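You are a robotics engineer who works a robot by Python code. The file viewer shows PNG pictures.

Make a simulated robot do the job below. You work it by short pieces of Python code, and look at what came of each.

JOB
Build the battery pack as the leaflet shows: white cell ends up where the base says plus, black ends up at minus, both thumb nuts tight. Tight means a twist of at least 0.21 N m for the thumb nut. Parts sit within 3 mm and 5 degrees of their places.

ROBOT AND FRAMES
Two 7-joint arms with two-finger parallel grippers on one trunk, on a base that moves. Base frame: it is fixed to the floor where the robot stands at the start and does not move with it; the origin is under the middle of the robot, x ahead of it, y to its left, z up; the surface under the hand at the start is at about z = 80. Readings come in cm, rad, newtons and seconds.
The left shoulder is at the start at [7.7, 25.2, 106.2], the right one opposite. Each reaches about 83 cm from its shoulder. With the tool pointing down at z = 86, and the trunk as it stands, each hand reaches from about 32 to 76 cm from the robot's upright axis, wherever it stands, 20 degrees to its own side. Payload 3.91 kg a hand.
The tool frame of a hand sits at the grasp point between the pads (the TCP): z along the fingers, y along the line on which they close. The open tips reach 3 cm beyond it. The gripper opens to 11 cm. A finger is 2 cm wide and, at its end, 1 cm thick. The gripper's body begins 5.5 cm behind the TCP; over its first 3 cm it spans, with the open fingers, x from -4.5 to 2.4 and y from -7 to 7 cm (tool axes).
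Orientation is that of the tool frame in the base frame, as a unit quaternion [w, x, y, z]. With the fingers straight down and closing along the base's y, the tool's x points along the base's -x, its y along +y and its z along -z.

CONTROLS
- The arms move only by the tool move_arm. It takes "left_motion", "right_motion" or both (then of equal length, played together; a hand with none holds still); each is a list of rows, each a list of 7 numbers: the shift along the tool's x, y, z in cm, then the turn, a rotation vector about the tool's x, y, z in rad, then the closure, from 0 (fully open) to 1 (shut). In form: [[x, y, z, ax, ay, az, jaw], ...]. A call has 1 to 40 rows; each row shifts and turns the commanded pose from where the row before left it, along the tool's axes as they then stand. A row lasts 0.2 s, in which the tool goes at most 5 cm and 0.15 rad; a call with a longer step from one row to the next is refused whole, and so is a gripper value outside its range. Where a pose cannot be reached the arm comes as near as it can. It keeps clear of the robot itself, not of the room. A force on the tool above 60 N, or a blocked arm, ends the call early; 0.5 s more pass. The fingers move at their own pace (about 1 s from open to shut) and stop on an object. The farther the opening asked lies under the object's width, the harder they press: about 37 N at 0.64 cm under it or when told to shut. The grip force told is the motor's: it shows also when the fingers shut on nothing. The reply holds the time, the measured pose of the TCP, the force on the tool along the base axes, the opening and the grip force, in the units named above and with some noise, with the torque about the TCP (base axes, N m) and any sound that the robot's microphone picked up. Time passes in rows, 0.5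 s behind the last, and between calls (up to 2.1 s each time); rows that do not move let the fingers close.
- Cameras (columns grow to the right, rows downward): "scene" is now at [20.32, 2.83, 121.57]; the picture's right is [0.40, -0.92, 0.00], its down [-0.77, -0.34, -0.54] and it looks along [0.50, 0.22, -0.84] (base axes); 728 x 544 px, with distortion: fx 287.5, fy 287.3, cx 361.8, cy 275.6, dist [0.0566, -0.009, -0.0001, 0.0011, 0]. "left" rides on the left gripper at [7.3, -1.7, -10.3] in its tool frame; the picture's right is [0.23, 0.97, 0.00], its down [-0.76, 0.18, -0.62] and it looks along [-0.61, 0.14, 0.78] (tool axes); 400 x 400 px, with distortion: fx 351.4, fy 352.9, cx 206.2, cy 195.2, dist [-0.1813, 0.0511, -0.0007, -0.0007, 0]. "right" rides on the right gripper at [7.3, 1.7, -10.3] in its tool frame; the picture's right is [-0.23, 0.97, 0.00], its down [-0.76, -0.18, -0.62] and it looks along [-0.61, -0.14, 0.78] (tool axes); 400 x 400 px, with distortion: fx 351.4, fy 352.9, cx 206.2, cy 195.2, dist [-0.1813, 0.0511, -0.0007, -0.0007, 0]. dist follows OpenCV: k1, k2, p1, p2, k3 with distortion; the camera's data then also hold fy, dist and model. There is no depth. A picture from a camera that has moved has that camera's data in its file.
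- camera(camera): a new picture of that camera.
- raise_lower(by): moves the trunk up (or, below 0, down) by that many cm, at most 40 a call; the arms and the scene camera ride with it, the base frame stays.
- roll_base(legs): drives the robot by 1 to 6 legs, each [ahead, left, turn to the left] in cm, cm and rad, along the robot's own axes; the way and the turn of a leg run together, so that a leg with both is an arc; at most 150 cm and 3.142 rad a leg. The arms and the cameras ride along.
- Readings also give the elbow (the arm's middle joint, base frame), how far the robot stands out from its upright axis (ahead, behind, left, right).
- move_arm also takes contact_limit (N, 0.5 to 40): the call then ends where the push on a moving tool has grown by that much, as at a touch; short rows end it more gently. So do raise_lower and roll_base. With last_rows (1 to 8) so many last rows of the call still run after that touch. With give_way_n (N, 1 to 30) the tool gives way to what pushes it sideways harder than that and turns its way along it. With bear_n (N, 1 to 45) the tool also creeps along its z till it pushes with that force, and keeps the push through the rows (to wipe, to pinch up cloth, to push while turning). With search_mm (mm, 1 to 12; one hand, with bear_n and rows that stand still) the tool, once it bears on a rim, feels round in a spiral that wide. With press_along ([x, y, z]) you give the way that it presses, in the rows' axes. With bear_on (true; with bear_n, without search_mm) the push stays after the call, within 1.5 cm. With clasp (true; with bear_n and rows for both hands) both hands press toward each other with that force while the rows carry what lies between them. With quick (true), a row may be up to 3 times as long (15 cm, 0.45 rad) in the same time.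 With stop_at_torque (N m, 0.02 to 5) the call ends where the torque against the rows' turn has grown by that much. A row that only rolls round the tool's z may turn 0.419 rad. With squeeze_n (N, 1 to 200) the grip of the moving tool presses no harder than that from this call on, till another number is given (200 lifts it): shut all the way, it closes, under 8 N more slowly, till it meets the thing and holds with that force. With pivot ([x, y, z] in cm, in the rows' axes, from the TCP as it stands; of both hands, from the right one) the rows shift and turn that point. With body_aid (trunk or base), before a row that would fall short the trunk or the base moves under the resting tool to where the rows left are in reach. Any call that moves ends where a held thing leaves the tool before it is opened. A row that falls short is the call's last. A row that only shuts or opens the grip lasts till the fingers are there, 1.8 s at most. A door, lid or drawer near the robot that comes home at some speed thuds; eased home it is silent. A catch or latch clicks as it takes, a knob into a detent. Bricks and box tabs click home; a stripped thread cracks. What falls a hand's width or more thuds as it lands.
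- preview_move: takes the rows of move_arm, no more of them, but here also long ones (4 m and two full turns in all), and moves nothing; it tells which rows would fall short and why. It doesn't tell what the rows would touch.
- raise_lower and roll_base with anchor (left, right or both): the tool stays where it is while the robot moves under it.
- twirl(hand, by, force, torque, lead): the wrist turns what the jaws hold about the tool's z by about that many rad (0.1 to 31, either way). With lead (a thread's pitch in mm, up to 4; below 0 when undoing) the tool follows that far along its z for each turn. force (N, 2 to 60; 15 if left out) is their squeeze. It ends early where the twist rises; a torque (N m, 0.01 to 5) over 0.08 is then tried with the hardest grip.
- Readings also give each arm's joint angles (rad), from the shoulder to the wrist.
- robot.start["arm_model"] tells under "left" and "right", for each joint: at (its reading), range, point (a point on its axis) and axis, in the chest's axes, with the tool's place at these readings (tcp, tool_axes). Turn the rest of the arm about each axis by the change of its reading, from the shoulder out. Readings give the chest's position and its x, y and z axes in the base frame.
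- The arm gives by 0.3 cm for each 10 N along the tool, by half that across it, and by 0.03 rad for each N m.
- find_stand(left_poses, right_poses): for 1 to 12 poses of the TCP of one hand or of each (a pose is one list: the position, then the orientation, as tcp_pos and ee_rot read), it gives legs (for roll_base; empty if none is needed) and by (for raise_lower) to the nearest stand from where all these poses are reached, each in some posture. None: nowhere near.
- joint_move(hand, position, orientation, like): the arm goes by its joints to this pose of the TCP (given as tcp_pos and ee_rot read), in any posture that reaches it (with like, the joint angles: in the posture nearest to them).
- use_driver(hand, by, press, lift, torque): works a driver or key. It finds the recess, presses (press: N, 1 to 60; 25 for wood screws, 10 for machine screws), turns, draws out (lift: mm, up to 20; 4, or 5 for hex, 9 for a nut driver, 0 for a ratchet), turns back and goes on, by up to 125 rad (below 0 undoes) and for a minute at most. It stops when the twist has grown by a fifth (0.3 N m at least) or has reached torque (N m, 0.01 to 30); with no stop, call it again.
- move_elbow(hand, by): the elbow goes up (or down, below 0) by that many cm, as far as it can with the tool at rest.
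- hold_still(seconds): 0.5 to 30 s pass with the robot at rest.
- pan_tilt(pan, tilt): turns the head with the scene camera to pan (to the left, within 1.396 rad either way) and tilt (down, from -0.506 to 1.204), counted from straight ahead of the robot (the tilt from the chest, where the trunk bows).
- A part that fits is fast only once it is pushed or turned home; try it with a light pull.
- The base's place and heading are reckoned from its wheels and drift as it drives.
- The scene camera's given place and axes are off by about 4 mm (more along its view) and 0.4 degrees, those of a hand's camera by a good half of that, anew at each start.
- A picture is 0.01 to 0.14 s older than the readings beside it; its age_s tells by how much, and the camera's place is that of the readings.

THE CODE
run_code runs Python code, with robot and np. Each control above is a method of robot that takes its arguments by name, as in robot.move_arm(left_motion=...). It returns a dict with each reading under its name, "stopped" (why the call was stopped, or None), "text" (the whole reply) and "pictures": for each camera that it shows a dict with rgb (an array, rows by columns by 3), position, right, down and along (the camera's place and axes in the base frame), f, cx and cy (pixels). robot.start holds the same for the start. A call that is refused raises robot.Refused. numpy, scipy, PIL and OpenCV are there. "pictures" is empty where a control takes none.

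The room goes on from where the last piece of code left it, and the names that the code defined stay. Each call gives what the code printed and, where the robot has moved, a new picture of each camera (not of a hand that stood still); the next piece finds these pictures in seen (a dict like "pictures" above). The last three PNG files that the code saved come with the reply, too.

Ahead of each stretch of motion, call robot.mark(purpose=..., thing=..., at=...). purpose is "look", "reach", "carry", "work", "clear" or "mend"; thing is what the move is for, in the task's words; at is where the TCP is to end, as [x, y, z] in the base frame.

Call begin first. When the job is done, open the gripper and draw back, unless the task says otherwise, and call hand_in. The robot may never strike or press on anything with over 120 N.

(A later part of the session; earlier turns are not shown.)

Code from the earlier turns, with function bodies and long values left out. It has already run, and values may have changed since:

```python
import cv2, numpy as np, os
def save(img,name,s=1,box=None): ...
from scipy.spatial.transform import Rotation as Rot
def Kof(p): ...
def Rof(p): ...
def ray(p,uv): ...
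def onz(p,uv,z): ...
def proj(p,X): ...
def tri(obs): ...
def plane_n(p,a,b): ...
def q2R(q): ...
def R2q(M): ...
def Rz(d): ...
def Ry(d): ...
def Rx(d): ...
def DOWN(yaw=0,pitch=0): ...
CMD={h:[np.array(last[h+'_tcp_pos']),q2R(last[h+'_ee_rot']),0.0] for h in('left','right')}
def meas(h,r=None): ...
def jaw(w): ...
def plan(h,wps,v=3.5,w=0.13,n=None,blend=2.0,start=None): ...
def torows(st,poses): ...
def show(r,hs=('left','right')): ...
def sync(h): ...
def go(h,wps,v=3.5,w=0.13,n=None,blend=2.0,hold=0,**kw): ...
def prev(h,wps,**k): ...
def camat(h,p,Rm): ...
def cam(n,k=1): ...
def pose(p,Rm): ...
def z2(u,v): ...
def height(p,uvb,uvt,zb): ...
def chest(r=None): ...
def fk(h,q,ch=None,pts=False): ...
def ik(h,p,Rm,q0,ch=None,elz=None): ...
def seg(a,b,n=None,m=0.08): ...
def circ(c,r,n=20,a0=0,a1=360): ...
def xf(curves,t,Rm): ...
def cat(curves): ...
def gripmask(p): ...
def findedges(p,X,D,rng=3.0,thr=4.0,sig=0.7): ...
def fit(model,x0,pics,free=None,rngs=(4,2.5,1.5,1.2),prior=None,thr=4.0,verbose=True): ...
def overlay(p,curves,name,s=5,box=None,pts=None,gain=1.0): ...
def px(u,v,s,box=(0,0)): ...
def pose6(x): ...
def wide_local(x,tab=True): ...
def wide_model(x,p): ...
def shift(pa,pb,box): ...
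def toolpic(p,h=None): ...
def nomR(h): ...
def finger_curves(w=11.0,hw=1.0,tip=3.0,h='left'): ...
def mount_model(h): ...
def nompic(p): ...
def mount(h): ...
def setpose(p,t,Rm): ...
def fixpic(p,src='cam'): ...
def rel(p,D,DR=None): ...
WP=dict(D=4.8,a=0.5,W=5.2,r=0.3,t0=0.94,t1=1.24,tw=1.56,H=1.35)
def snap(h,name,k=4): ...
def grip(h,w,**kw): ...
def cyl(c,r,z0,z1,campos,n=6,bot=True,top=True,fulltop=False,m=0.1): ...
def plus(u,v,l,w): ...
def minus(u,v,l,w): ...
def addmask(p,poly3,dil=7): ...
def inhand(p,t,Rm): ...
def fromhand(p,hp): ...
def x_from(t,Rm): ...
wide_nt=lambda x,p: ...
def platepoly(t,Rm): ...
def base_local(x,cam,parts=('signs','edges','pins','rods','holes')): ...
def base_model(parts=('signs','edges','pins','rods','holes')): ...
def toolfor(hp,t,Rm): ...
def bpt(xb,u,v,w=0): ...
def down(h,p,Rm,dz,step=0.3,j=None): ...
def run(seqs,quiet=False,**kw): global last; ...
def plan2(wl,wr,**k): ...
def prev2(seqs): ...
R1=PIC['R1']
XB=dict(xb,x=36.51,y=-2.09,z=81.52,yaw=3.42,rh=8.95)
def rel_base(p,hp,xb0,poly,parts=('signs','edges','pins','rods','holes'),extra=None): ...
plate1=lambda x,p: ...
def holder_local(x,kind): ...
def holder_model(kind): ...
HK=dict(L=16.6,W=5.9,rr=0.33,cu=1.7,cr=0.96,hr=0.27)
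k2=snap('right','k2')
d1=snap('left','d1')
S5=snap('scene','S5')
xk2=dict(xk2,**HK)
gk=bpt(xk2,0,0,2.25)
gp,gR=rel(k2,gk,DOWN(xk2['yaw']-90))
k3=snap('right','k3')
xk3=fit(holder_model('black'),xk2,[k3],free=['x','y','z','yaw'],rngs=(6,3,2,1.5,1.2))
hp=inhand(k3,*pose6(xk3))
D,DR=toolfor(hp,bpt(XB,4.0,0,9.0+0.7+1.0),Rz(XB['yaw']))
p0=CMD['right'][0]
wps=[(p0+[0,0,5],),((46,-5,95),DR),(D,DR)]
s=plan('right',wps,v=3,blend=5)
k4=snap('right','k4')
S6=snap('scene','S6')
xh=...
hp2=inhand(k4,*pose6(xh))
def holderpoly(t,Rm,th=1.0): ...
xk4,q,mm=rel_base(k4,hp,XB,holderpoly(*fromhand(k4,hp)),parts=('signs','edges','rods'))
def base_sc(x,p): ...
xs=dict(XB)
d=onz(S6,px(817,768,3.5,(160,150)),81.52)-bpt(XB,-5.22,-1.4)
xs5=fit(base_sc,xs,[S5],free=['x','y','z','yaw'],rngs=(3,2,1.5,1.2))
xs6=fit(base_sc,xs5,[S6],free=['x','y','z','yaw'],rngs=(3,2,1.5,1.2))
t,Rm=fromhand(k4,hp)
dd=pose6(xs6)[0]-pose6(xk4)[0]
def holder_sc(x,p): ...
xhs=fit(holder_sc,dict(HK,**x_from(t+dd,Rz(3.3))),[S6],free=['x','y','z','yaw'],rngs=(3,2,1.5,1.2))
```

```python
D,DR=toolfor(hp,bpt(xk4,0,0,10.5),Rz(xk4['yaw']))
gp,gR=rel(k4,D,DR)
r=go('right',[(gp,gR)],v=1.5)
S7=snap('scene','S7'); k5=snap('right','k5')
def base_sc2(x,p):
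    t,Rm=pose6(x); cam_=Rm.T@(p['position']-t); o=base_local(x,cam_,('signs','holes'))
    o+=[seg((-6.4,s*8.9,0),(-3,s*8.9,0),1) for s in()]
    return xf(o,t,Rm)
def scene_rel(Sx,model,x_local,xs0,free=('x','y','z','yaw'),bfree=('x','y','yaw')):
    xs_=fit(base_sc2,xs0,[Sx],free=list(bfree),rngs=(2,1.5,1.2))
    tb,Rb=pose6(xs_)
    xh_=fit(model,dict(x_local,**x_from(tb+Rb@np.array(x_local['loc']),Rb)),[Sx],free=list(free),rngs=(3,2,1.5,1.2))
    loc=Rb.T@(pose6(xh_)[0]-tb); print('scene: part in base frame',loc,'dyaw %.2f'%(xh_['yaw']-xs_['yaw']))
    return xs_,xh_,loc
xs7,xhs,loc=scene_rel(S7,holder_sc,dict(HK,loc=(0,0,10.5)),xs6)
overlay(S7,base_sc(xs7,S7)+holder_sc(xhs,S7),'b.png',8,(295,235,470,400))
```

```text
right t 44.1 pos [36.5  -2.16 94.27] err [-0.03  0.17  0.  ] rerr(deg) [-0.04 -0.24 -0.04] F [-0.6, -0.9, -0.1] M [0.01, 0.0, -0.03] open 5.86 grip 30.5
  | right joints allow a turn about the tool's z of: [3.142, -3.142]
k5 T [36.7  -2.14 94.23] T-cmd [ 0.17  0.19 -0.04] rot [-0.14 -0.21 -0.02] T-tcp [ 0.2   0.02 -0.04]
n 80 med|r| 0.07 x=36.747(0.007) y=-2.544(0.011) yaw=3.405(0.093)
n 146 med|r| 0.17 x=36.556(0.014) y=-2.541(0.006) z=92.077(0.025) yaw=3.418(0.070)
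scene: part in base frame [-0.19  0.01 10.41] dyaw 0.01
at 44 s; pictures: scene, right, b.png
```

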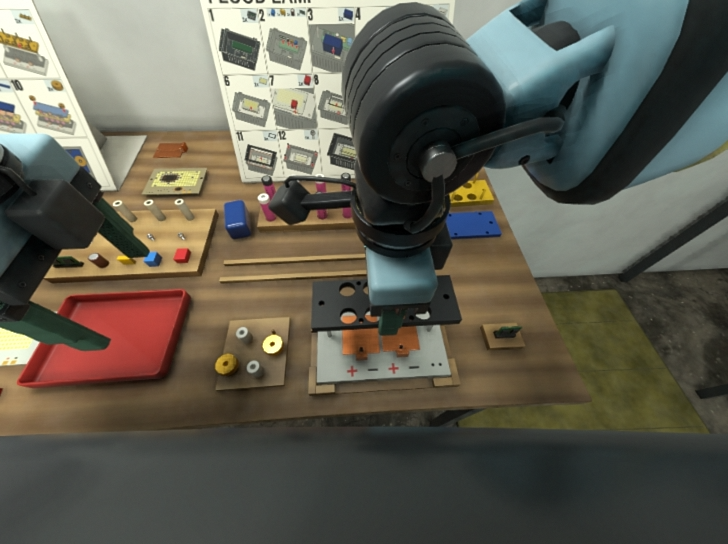

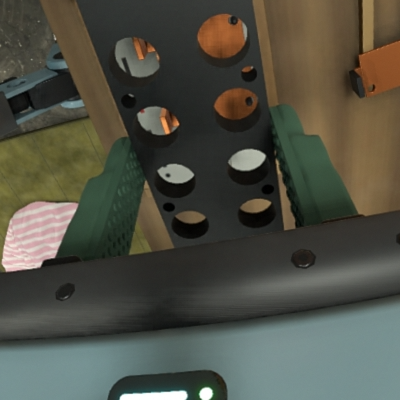

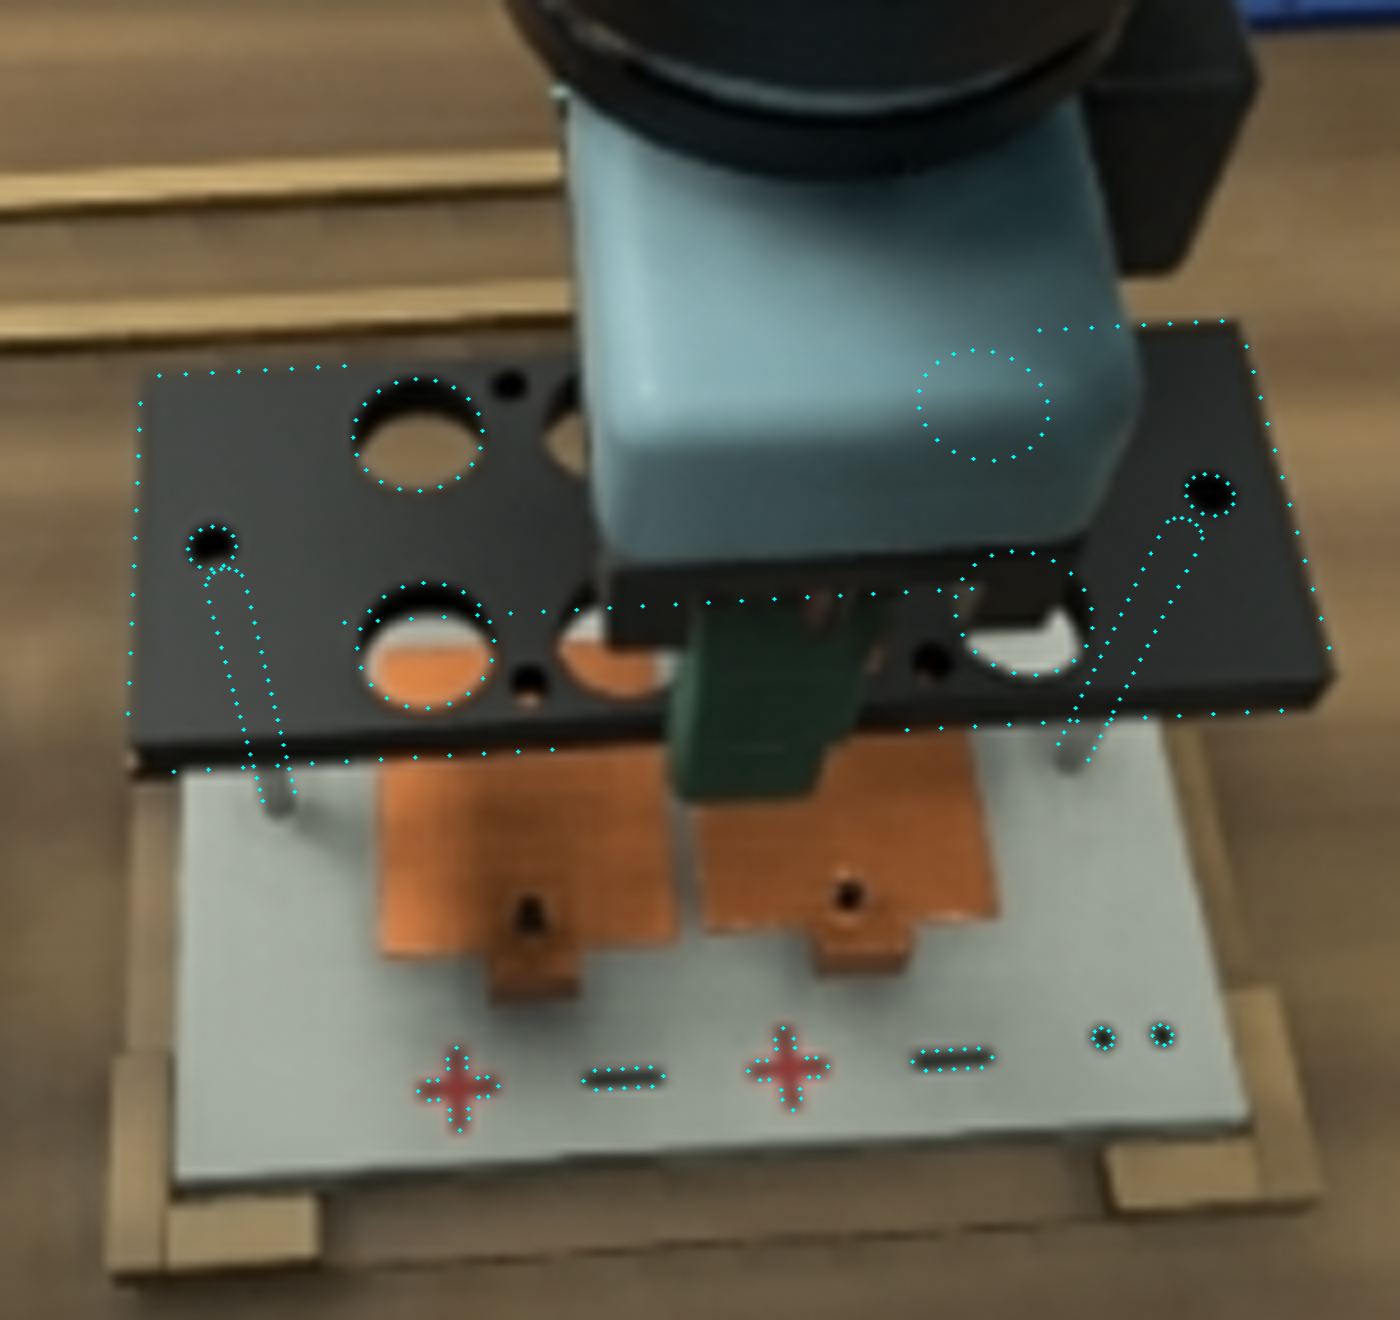

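```python
xt=dict(xk4); xt['x']+=0.19
overlay(k5,base_model()(xt,k5)+xf(xf(wide_local(WP),np.array([-2.48,2.81,0.2]),np.eye(3)),*pose6(xt))+xf(xf(wide_local(WP),np.array([-2.38,-2.8,0.2]),np.eye(3)),*pose6(xt)),'a.png',7,(100,0,290,200),gain=1.2)
```

```text
at 44 s; pictures: a.png
```

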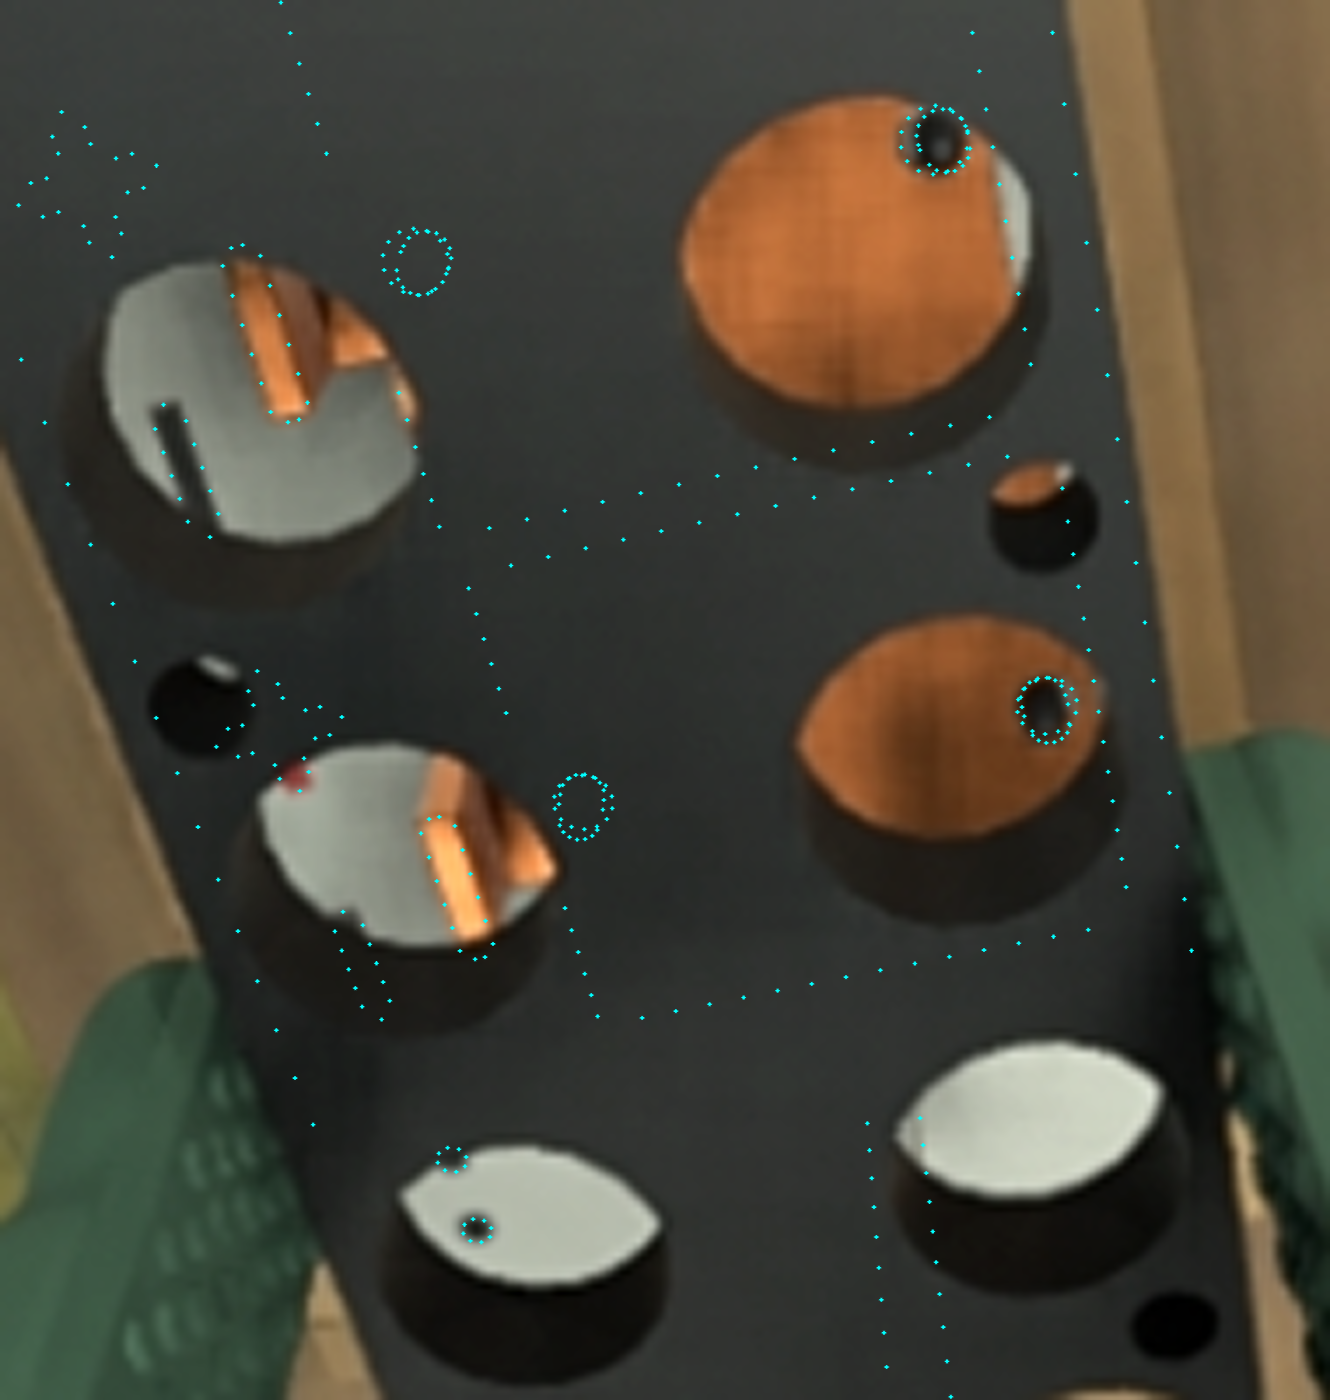

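```python
def nudge(h,du,dv,dw,dyaw=0,n=2,**kw):
    p0,Rm,j=CMD[h]; d=Rz(XB['yaw'])@np.array([du,dv,dw])
    return run({h:[(p0+d*(i+1)/n,Rz(dyaw*(i+1)/n)@Rm,j) for i in range(n)]},**kw)
r=nudge('right',0.19,-0.01,-0.15,n=1)
S8=snap('scene','S8')
xs8,xhs,loc=scene_rel(S8,holder_sc,dict(HK,loc=(0,0,10.3)),xs6)
```

```text
right t 44.7 pos [36.63 -2.1  94.1 ] err [-0.09  0.23 -0.02] rerr(deg) [-0.04 -0.24 -0.04] F [0.4, 0.9, -1.2] M [-0.01, 0.0, 0.0] open 5.86 grip 30.1
  | right joints allow a turn about the tool's z of: [3.142, -3.142]
n 80 med|r| 0.06 x=36.745(0.007) y=-2.546(0.011) yaw=3.401(0.093)
n 136 med|r| 0.14 x=36.733(0.014) y=-2.540(0.007) z=91.885(0.025) yaw=3.410(0.068)
scene: part in base frame [-0.01  0.01 10.22] dyaw 0.01
at 45 s; pictures: scene
```

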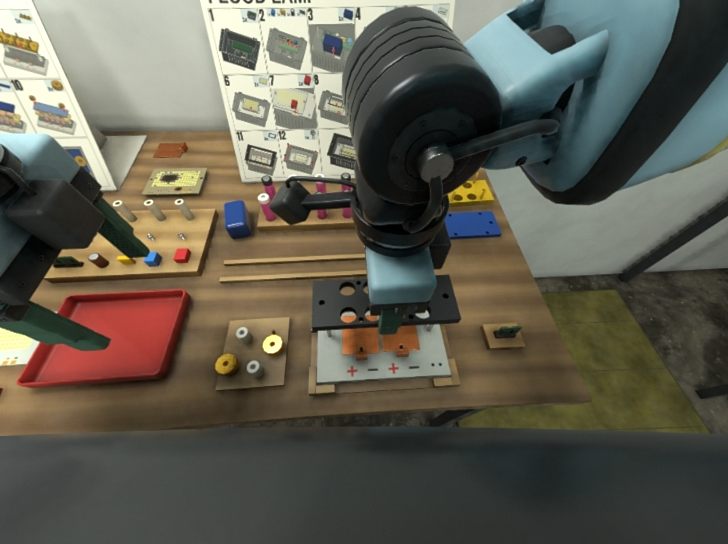

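```python
p0,Rm,j=CMD['right']
seq=down('right',p0,Rm,0.9,0.3)+down('right',p0-[0,0,0.9],Rm,7.0,0.5)+down('right',p0-[0,0,7.9],Rm,1.3,0.26)
r=run({'right':seq},contact_limit=7)
S9=snap('scene','S9'); k6=snap('right','k6')
zz=10.22-(p0[2]-CMD['right'][0][2]); print(zz)
xs9,xhs,loc=scene_rel(S9,holder_sc,dict(HK,loc=(0,0,zz)),xs6)
```

```text
right t 46.8 pos [36.55 -2.25 91.86] err [-0.17  0.08  6.94] rerr(deg) [-0.04 -0.24 -0.04] F [-0.8, 0.3, 0.6] M [-0.07, -0.04, 0.01] open 5.86 grip 30.3
STOPPED: stopped in row 8 (right hand): the force on the tool changed by as much as was asked; the commanded pose now lies on the row's line, as far along as the tool got
  | right joints allow a turn about the tool's z of: [3.142, -3.142] / stopped in row 8 (right hand): the force on the tool changed by as much as was asked; the commanded pose now lies on the row's line, as far along as the tool got
k6 T [36.8  -2.2  92.08] T-cmd [0.08 0.13 0.2 ] rot [-0.11 -0.17 -0.04] T-tcp [0.25 0.05 0.22]
7.980000000000006
n 80 med|r| 0.06 x=36.752(0.007) y=-2.552(0.011) yaw=3.411(0.092)
n 140 med|r| 0.17 x=36.776(0.015) y=-2.630(0.007) z=89.823(0.028) yaw=3.393(0.071)
scene: part in base frame [ 0.02 -0.08  8.16] dyaw -0.02
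at 47 s; pictures: scene, right
```

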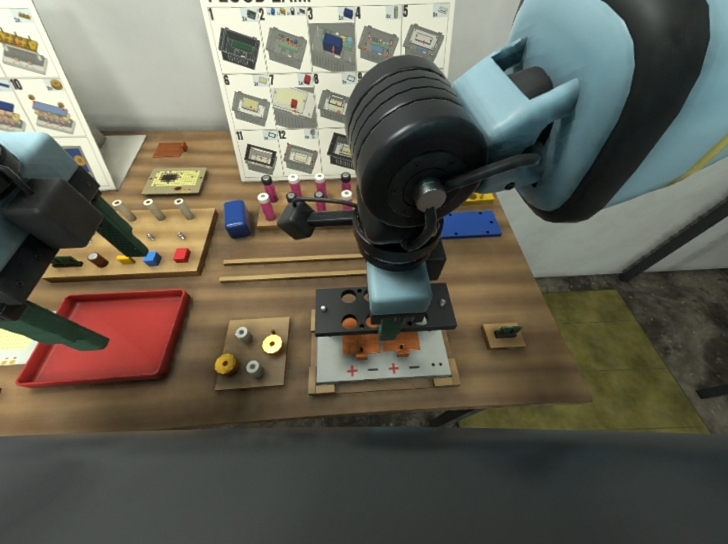

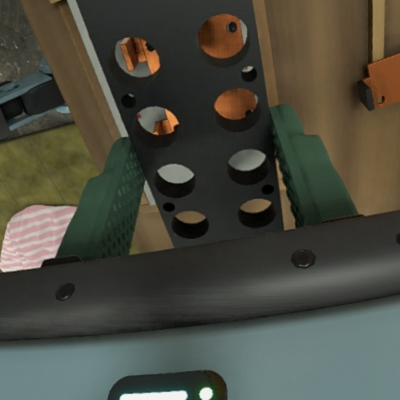

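```python
p0,Rm,j=CMD['right']
p1=p0+Rz(3.4)@[-0.02,0.09,0.05]
seq=[(p1,Rm,j)]+down('right',p1,Rm,0.75,0.25)+down('right',p1-[0,0,0.75],Rm,5.2,0.5)+down('right',p1-[0,0,5.95],Rm,1.3,0.26)
r=run({'right':seq},contact_limit=8)
S9=snap('scene','S9'); k6=snap('right','k6')
zz=8.1-(p0[2]-CMD['right'][0][2]); print(zz)
xs9,xhs,loc=scene_rel(S9,holder_sc,dict(HK,loc=(0,0,zz)),xs6)
```

```text
right t 51.6 pos [36.53 -2.04 85.19] err [-0.17  0.2   0.51] rerr(deg) [-0.12 -0.16 -0.04] F [0.4, 0.4, 1.0] M [-0.05, 0.0, 0.02] open 5.86 grip 30.4
STOPPED: stopped in row 20 (right hand): the force on the tool changed by as much as was asked; the commanded pose now lies on the row's line, as far along as the tool got
  | right joints allow a turn about the tool's z of: [2.793, -3.142] / stopped in row 20 (right hand): the force on the tool changed by as much as was asked; the commanded pose now lies on the row's line, as far along as the tool got
k6 T [36.87 -2.07 85.25] T-cmd [0.17 0.17 0.04] rot [-0.04 -0.24 -0.05] T-tcp [ 0.34 -0.03  0.06]
1.429999999999998
n 80 med|r| 0.07 x=36.751(0.007) y=-2.523(0.011) yaw=3.405(0.093)
n 131 med|r| 0.19 x=36.776(0.019) y=-2.485(0.008) z=83.028(0.044) yaw=3.356(0.085)
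scene: part in base frame [0.03 0.04 1.36] dyaw -0.05
at 52 s; pictures: scene, right
```

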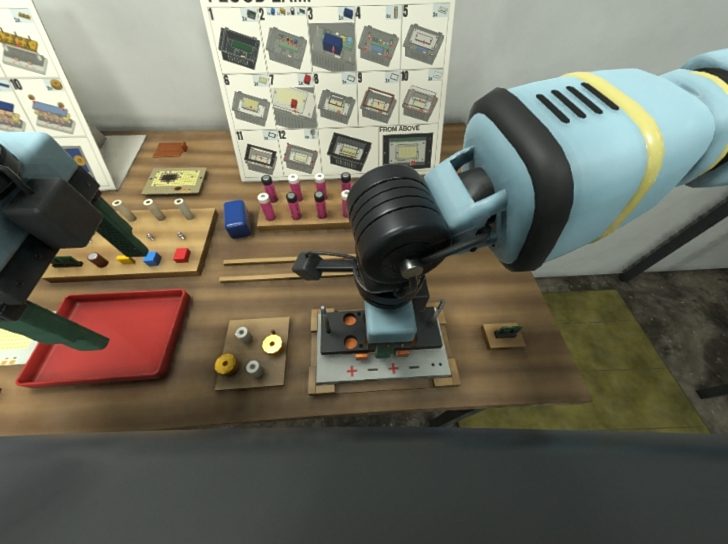

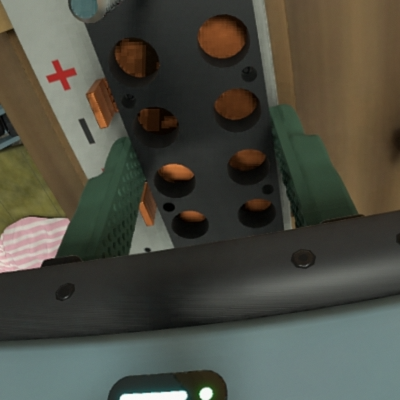

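```python
ha=onz(R1,px(828,573,3),81.0);hb=onz(R1,px(555,639,3),81.0); print(ha,hb,np.linalg.norm(ha-hb))
cY=(ha+hb)/2; yY=np.degrees(np.arctan2(*(ha-hb)[1::-1]))-90; print(cY,yY)
ha=onz(R1,px(818,426,3),80.6);hb=onz(R1,px(517,500,3),80.6); print(ha,hb,np.linalg.norm(ha-hb))
cC=(ha+hb)/2; yC=np.degrees(np.arctan2(*(ha-hb)[1::-1]))-90; print(cC,yC)
# scene camera offset from the base fit
def scfix(p):
    if 'raw' not in p: p['raw']=np.array(p['position'])
    p['position']=p['raw']-(pose6(xs6)[0]-pose6(XB)[0]); return p
S5c=scfix(dict(S5))
for n,a,b in(('sp_rear',(554,530),(288,639)),('sp_front',(313,575),(327,759)),('nut_front',(390,396),(231,747)),('nut_rear',(450,650),(394,679))):
    print(n,tri([(d1,px(*a,4,(60,0))),(S5c,px(*b,3.5,(160,150)))]))
save(d1['rgb'],'a.png',10,(110,60,250,190))
save(S5['rgb'],'b.png',12,(205,305,305,400))
```

```text
[66.69 -9.87 81.  ] [ 67.84 -24.19  81.  ] 14.362522365793529
[ 67.27 -17.03  81.  ] 4.628031104320954
[58.49 -9.41 80.6 ] [ 59.35 -23.8   80.6 ] 14.412346700314643
[ 58.92 -16.61  80.6 ] 3.4220929316231405
sp_rear (array([36.18, 17.24, 82.59]), [array([-0.7, -0.5]), array([ 0.2, -0.5])])
sp_front (array([31.42, 14.69, 82.59]), [array([-0.6, -0.4]), array([ 0.2, -0.5])])
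nut_front (array([32.17, 18.81, 81.64]), [array([-0.5, -0.3]), array([ 0.2, -0.4])])
nut_rear (array([34.82, 13.04, 81.66]), [array([-0.7, -0.5]), array([ 0.2, -0.5])])
at 52 s; pictures: a.png, b.png
```

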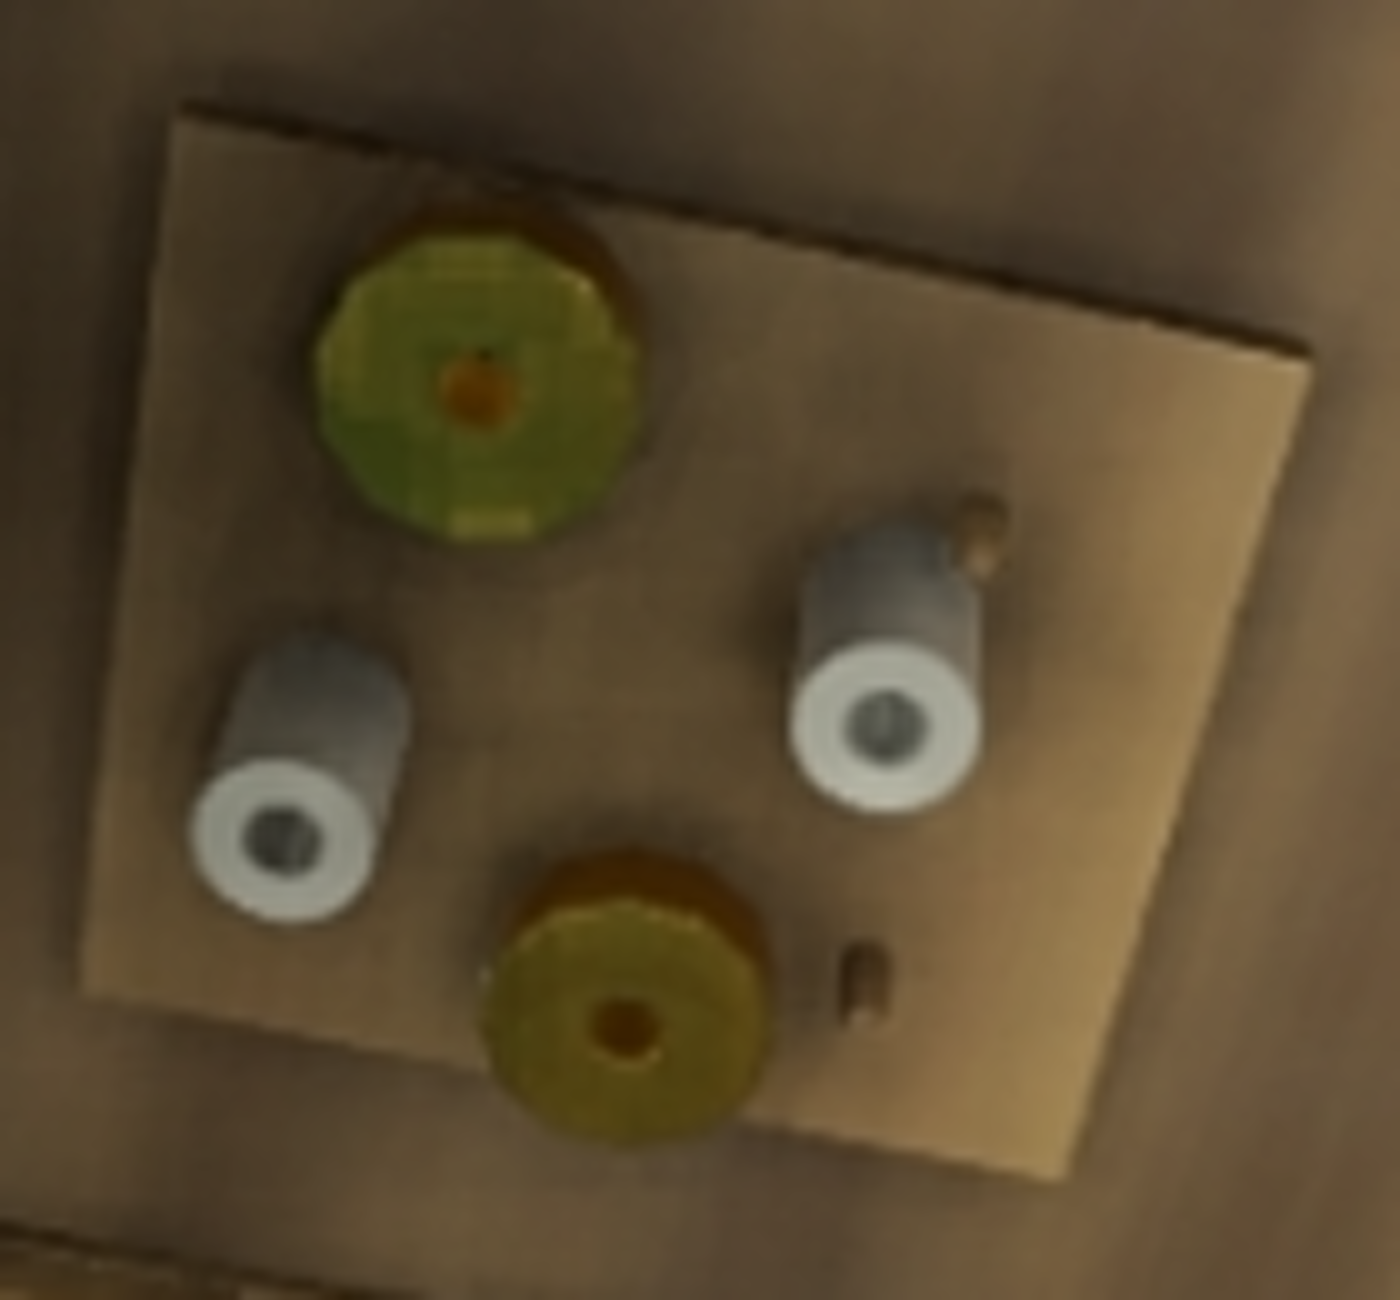

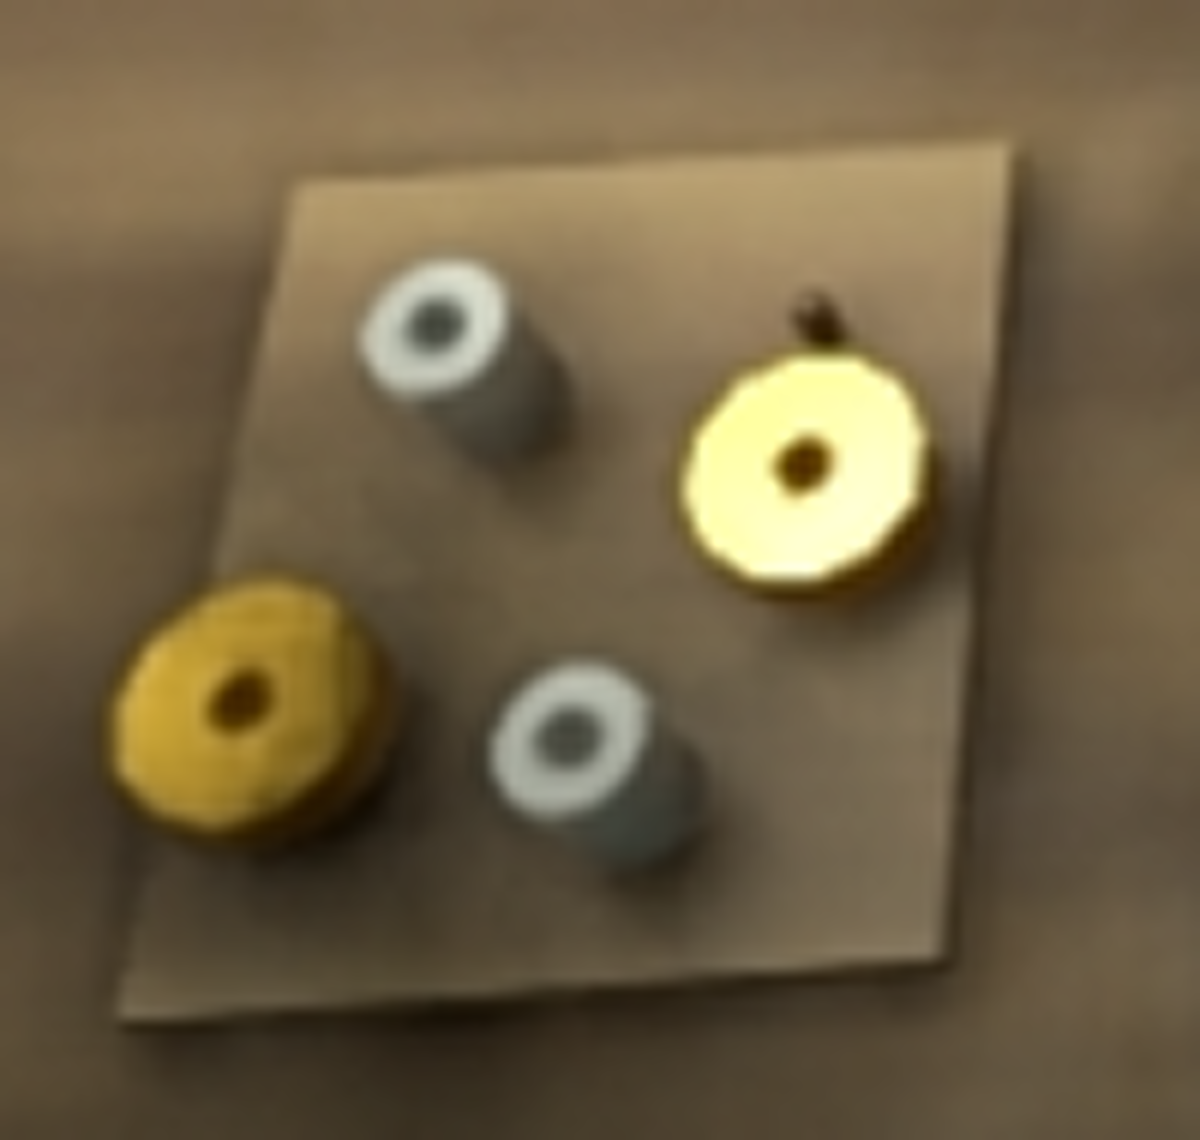

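```python
p0,Rm,j=CMD['right']
sr=[(p0,Rm,jaw(7.2))]*2+plan('right',[(p0+[0,0,11.5],),((58,-14,96),),((cY[0]-0.1,cY[1],90),DOWN(yY-90),jaw(8))],start=(p0,Rm,jaw(7.2)),v=3.8,blend=4)
SP1=np.array([36.18,17.24,82.6]);SP2=np.array([31.42,14.69,82.6])
sl=plan('left',[(SP1+[0,0,6],DOWN(-86.6),jaw(4.5))],n=9); sl=[tuple(CMD['left'])]*(len(sr)-9)+sl
seqs={'left':sl,'right':sr}; prev2(seqs)
```

```text
17 every row is in reach
at 52 s; pictures: scene
```

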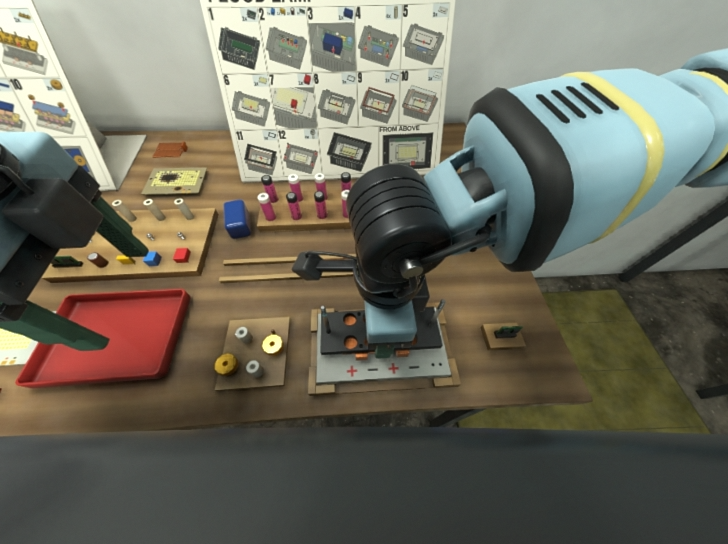

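```python
robot.mark(purpose='reach',thing='rear spacer',at=[36.2,17.2,84.8])
r=run(seqs)
d2=snap('left','d2'); y1=snap('right','y1'); S10=snap('scene','S10')
def ring_model(ro,ri,h,side=True):
    def m(x,p):
        c=np.array([x['x'],x['y'],x['z']]); o=[circ(c,x.get('ro',ro),28),circ(c,x.get('ri',ri),14)]
        if side: o+=cyl(c[:2],x.get('ro',ro),c[2]-x.get('h',h),c[2],np.array(p['position']),n=6,top=False)
        return o
    return m
spm=ring_model(0.8,0.35,2.2)
xs_a=fit(spm,dict(x=SP1[0],y=SP1[1],z=82.6,ro=0.8,ri=0.35,h=2.2),[d2],free=['x','y','ro','ri','h'],rngs=(6,3,2,1.2))
overlay(d2,spm(xs_a,d2),'a.png')
xy=dict(HK,x=cY[0],y=cY[1],z=81.0,yaw=yY)
xy1=fit(holder_model('yellow'),xy,[y1],free=['x','y','z','yaw','W','L','rr','cu','cr'],rngs=(7,4,2,1.5,1.2))
overlay(y1,holder_model('yellow')(xy1,y1),'b.png',5,(80,0,340,250))
xs10,xhs,loc=scene_rel(S10,holder_sc,dict(HK,loc=(0,0,1.2)),xs6)
```

```text
left t 55.9 pos [36.17 17.51 88.48] err [-0.01  0.27 -0.12] rerr(deg) [-0.24 -0.25  0.  ] F [-0.5, -0.6, 0.0] M [0.0, -0.01, 0.01] open 4.51 grip 0.1
right t 55.9 pos [ 66.98 -16.84  90.16] err [-0.19  0.19  0.16] rerr(deg) [ 0.02 -0.49 -0.09] F [-0.5, -0.1, 0.1] M [-0.03, -0.03, 0.01] open 7.95 grip 0.0
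  | left joints allow a turn about the tool's z of: [2.967, -2.967] / right joints allow a turn about the tool's z of: [4.014, -1.92]
d2 T [36.25 17.48 88.5 ] T-cmd [ 0.07  0.24 -0.1 ] rot [-0.2  -0.14 -0.02] T-tcp [ 0.08 -0.03  0.02]
y1 T [ 67.21 -16.78  90.22] T-cmd [0.04 0.25 0.22] rot [-0.02 -0.33 -0.14] T-tcp [0.23 0.06 0.06]
n 60 med|r| 0.09 x=36.346(0.003) y=17.220(0.004) ro=0.802(0.003) ri=0.373(0.005) h=2.409(0.035)
n 241 med|r| 0.05 x=67.130(0.002) y=-17.299(0.006) z=80.958(0.014) yaw=4.642(0.026) W=5.921(0.007) L=16.612(0.022) rr=0.341(0.007) cu=1.701(0.003) cr=0.950(0.002)
n 80 med|r| 0.07 x=36.750(0.007) y=-2.521(0.011) yaw=3.403(0.093)
n 157 med|r| 0.14 x=36.772(0.020) y=-2.485(0.008) z=83.077(0.043) yaw=3.458(0.077)
scene: part in base frame [0.02 0.03 1.41] dyaw 0.05
at 56 s; pictures: scene, right, left, a.png, b.png
```

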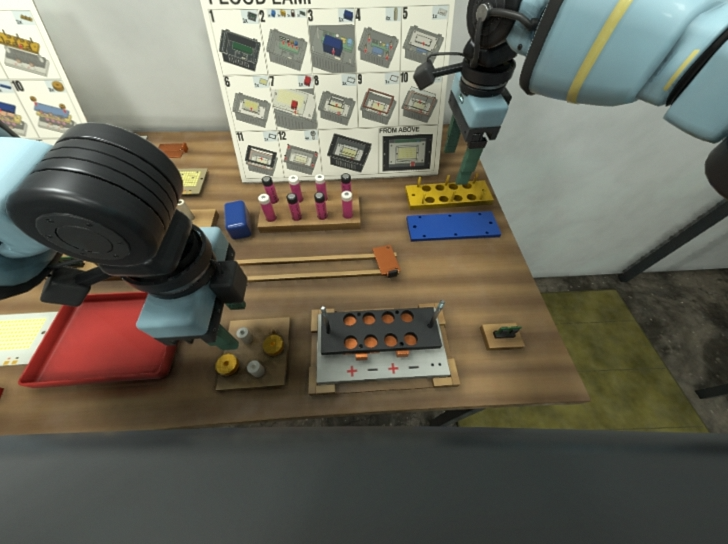

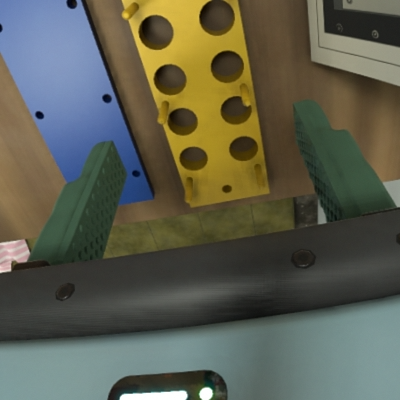

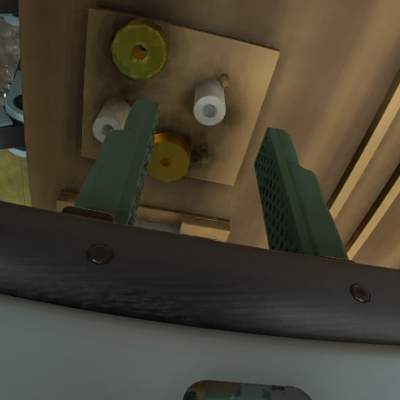

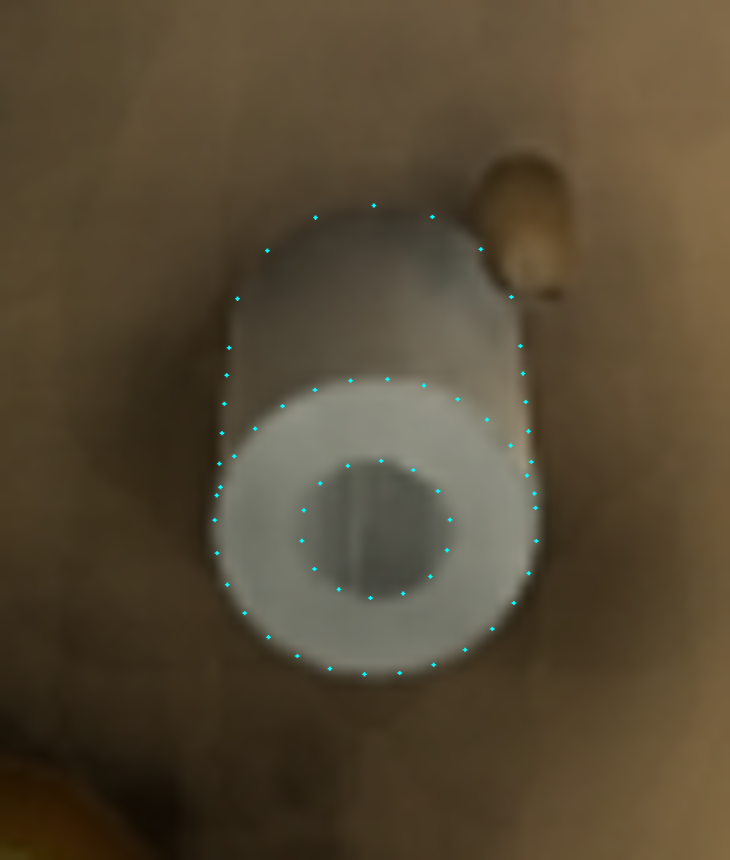

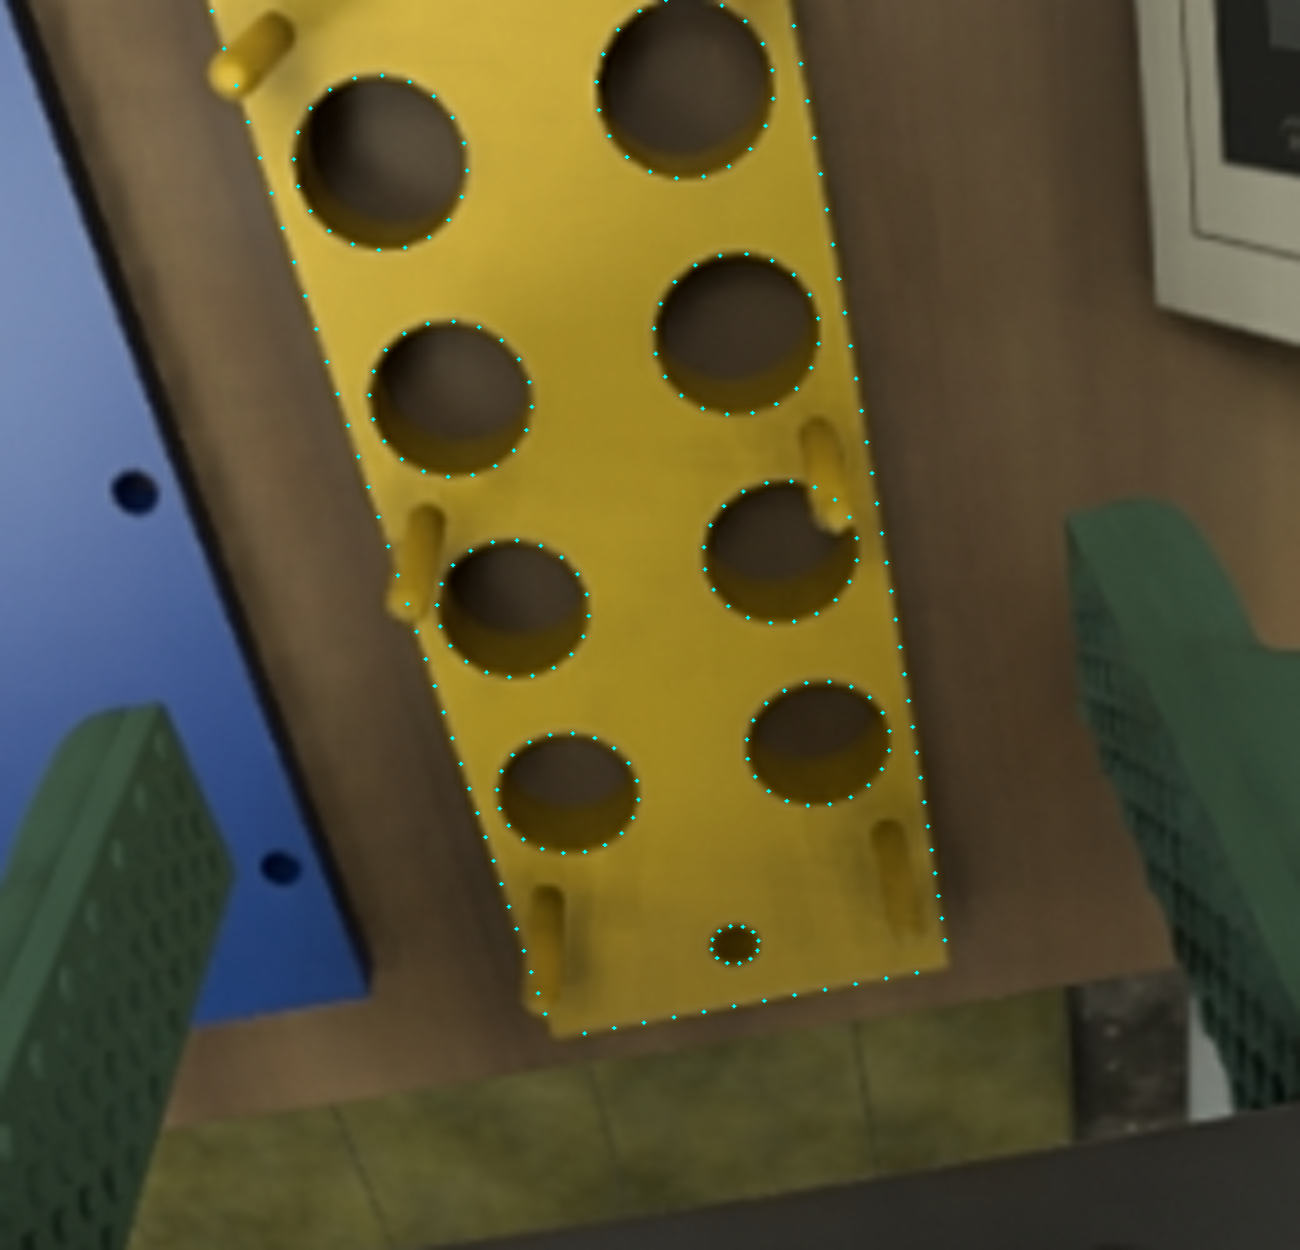

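```python
g=np.array([xs_a['x'],xs_a['y'],84.7]); gp,gR=rel(d2,g,DOWN(-86.6))
s=plan('left',[(gp+[0,0,1.5],gR,jaw(2.7)),(gp,gR,jaw(2.5))],v=1.5)+[(gp,gR,jaw(0.9))]*2
r=run({'left':s})
d3=snap('left','d3')
def sp_held(x,p):
    c=np.array([x['x'],x['y'],x['z']]); a=np.degrees(np.arctan2(*(p['position']-c)[1::-1]))
    return [circ(c,0.8,12,a-55,a+55),circ(c,0.8,12,a+130,a+230),circ(c,0.373,18),circ(c-[0,0,2.4],0.8,9,a-45,a+45)]
xs_b=fit(sp_held,dict(x=d3['T'][0],y=d3['T'][1],z=d3['T'][2]-2.1),[d3],rngs=(6,3,2,1.2))
hps=inhand(d3,np.array([xs_b['x'],xs_b['y'],xs_b['z']]),Rz(3.4)); print(hps[0])
overlay(d3,sp_held(xs_b,d3),'a.png',gain=1.3)
```

```text
left t 57.9 pos [36.15 17.27 84.81] err [-0.13  0.29  0.01] rerr(deg) [-0.27 -0.22 -0.18] F [-0.2, 0.2, 0.1] M [-0.01, -0.01, 0.01] open 1.47 grip 25.3
  | left joints allow a turn about the tool's z of: [2.967, -2.967]
d3 T [36.37 17.34 84.91] T-cmd [0.09 0.36 0.11] rot [-0.28 -0.25  0.16] T-tcp [0.22 0.07 0.1 ]
n 41 med|r| 0.17 x=36.398(0.010) y=17.333(0.028) z=82.883(0.048)
[-0.    0.02  2.03]
at 58 s; pictures: scene, left, a.png
```

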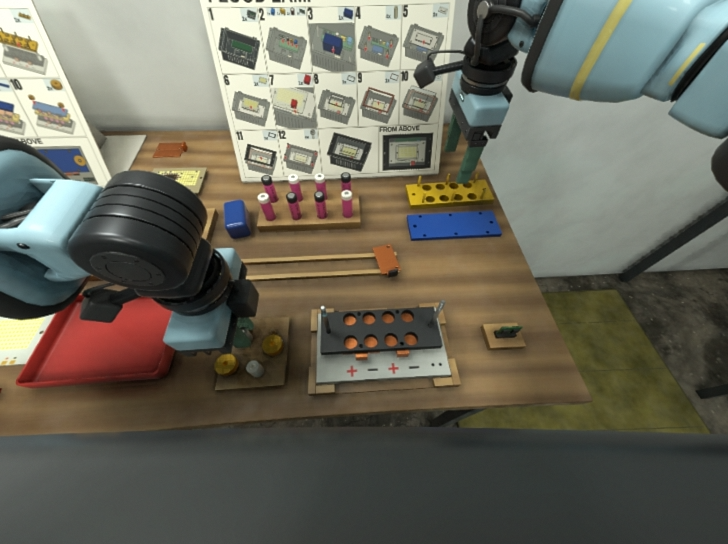

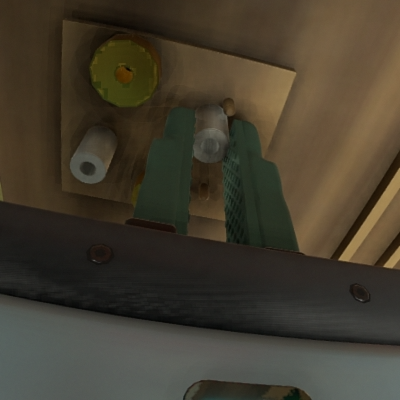

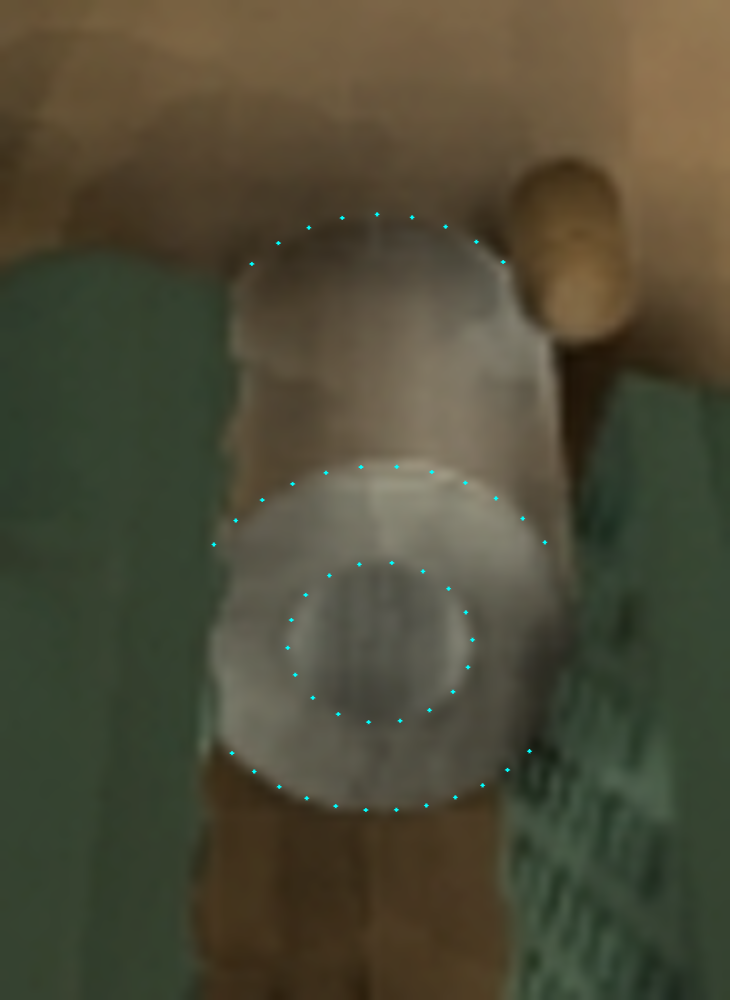

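```python
hps=(np.array([-0.05,0.02,2.12]),DOWN(-90).T)
XB['y']=-2.07
D,DR=toolfor(hps,bpt(XB,0,7.2,9.0+0.9+2.4),Rz(XB['yaw']))
robot.mark(purpose='carry',thing='spacer',at=list(bpt(XB,0,7.2,5.8)))
p0=CMD['left'][0]; off=np.array([0.08,0.25,0.0])
wps=[(p0+[0,0,5],),(D-off+[0,4,0.8],DR),(D-off,DR)]
r=go('left',wps,v=3,blend=4)
e1=snap('left','e1'); S11=snap('scene','S11')
def black_on(x,p,hz=None):
    return xf(xf(holder_local(HK,'black'),np.array([x.get('hu',0.02),x.get('hv',0.03),x.get('hz',1.3)]),np.eye(3)),*pose6(x))
def spoly(p,hp_,r=0.85,h=2.4):
    t,Rm=fromhand(p,hp_); return np.vstack([circ(t,r,10)[0],circ(t-[0,0,h],r,10)[0]])
q=addmask(e1,spoly(e1,hps))
def m_base_black(x,p):
    t,Rm=pose6(x); cam_=Rm.T@(p['position']-t)
    o=base_local(x,cam_,('signs','holes'))+[seg((x['uf'],-6,0),(x['uf'],6,0),20,0)]
    for v in(-7.2,7.2): o+=cyl((0,v),0.293,1.5,8.85,cam_,n=16,bot=False,top=False,m=0.04)
    return xf(o,t,Rm)+black_on(x,p)
xe=fit(m_base_black,dict(XB,hu=0.02,hv=0.03,hz=1.3),[q],free=['x','y','z','yaw','hz'],rngs=(5,3,1.5,1.2))
t,Rm=fromhand(e1,hps); print('spacer top in base frame',pose6(xe)[1].T@(t-pose6(xe)[0]))
overlay(q,m_base_black(xe,q),'a.png',4.5,(80,0,380,260),gain=1.3)
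```

```text
left t 60.1 pos [36.08  5.05 95.99] err [0.1  0.13 0.05] rerr(deg) [ 0.    0.   -0.02] F [0.2, 0.2, 0.5] M [0.0, -0.01, 0.03] open 1.47 grip 25.6
  | left joints allow a turn about the tool's z of: [3.316, -2.967]
e1 T [36.02  5.17 96.01] T-cmd [0.04 0.26 0.07] rot [-0.03 -0.06  0.04] T-tcp [-0.06  0.12  0.02]
n 248 med|r| 0.13 x=36.628(0.003) y=-2.058(0.008) z=81.655(0.014) yaw=3.398(0.031) hz=1.385(0.014)
spacer top in base frame [-0.16  7.2  12.23]
at 60 s; pictures: scene, left, a.png
```

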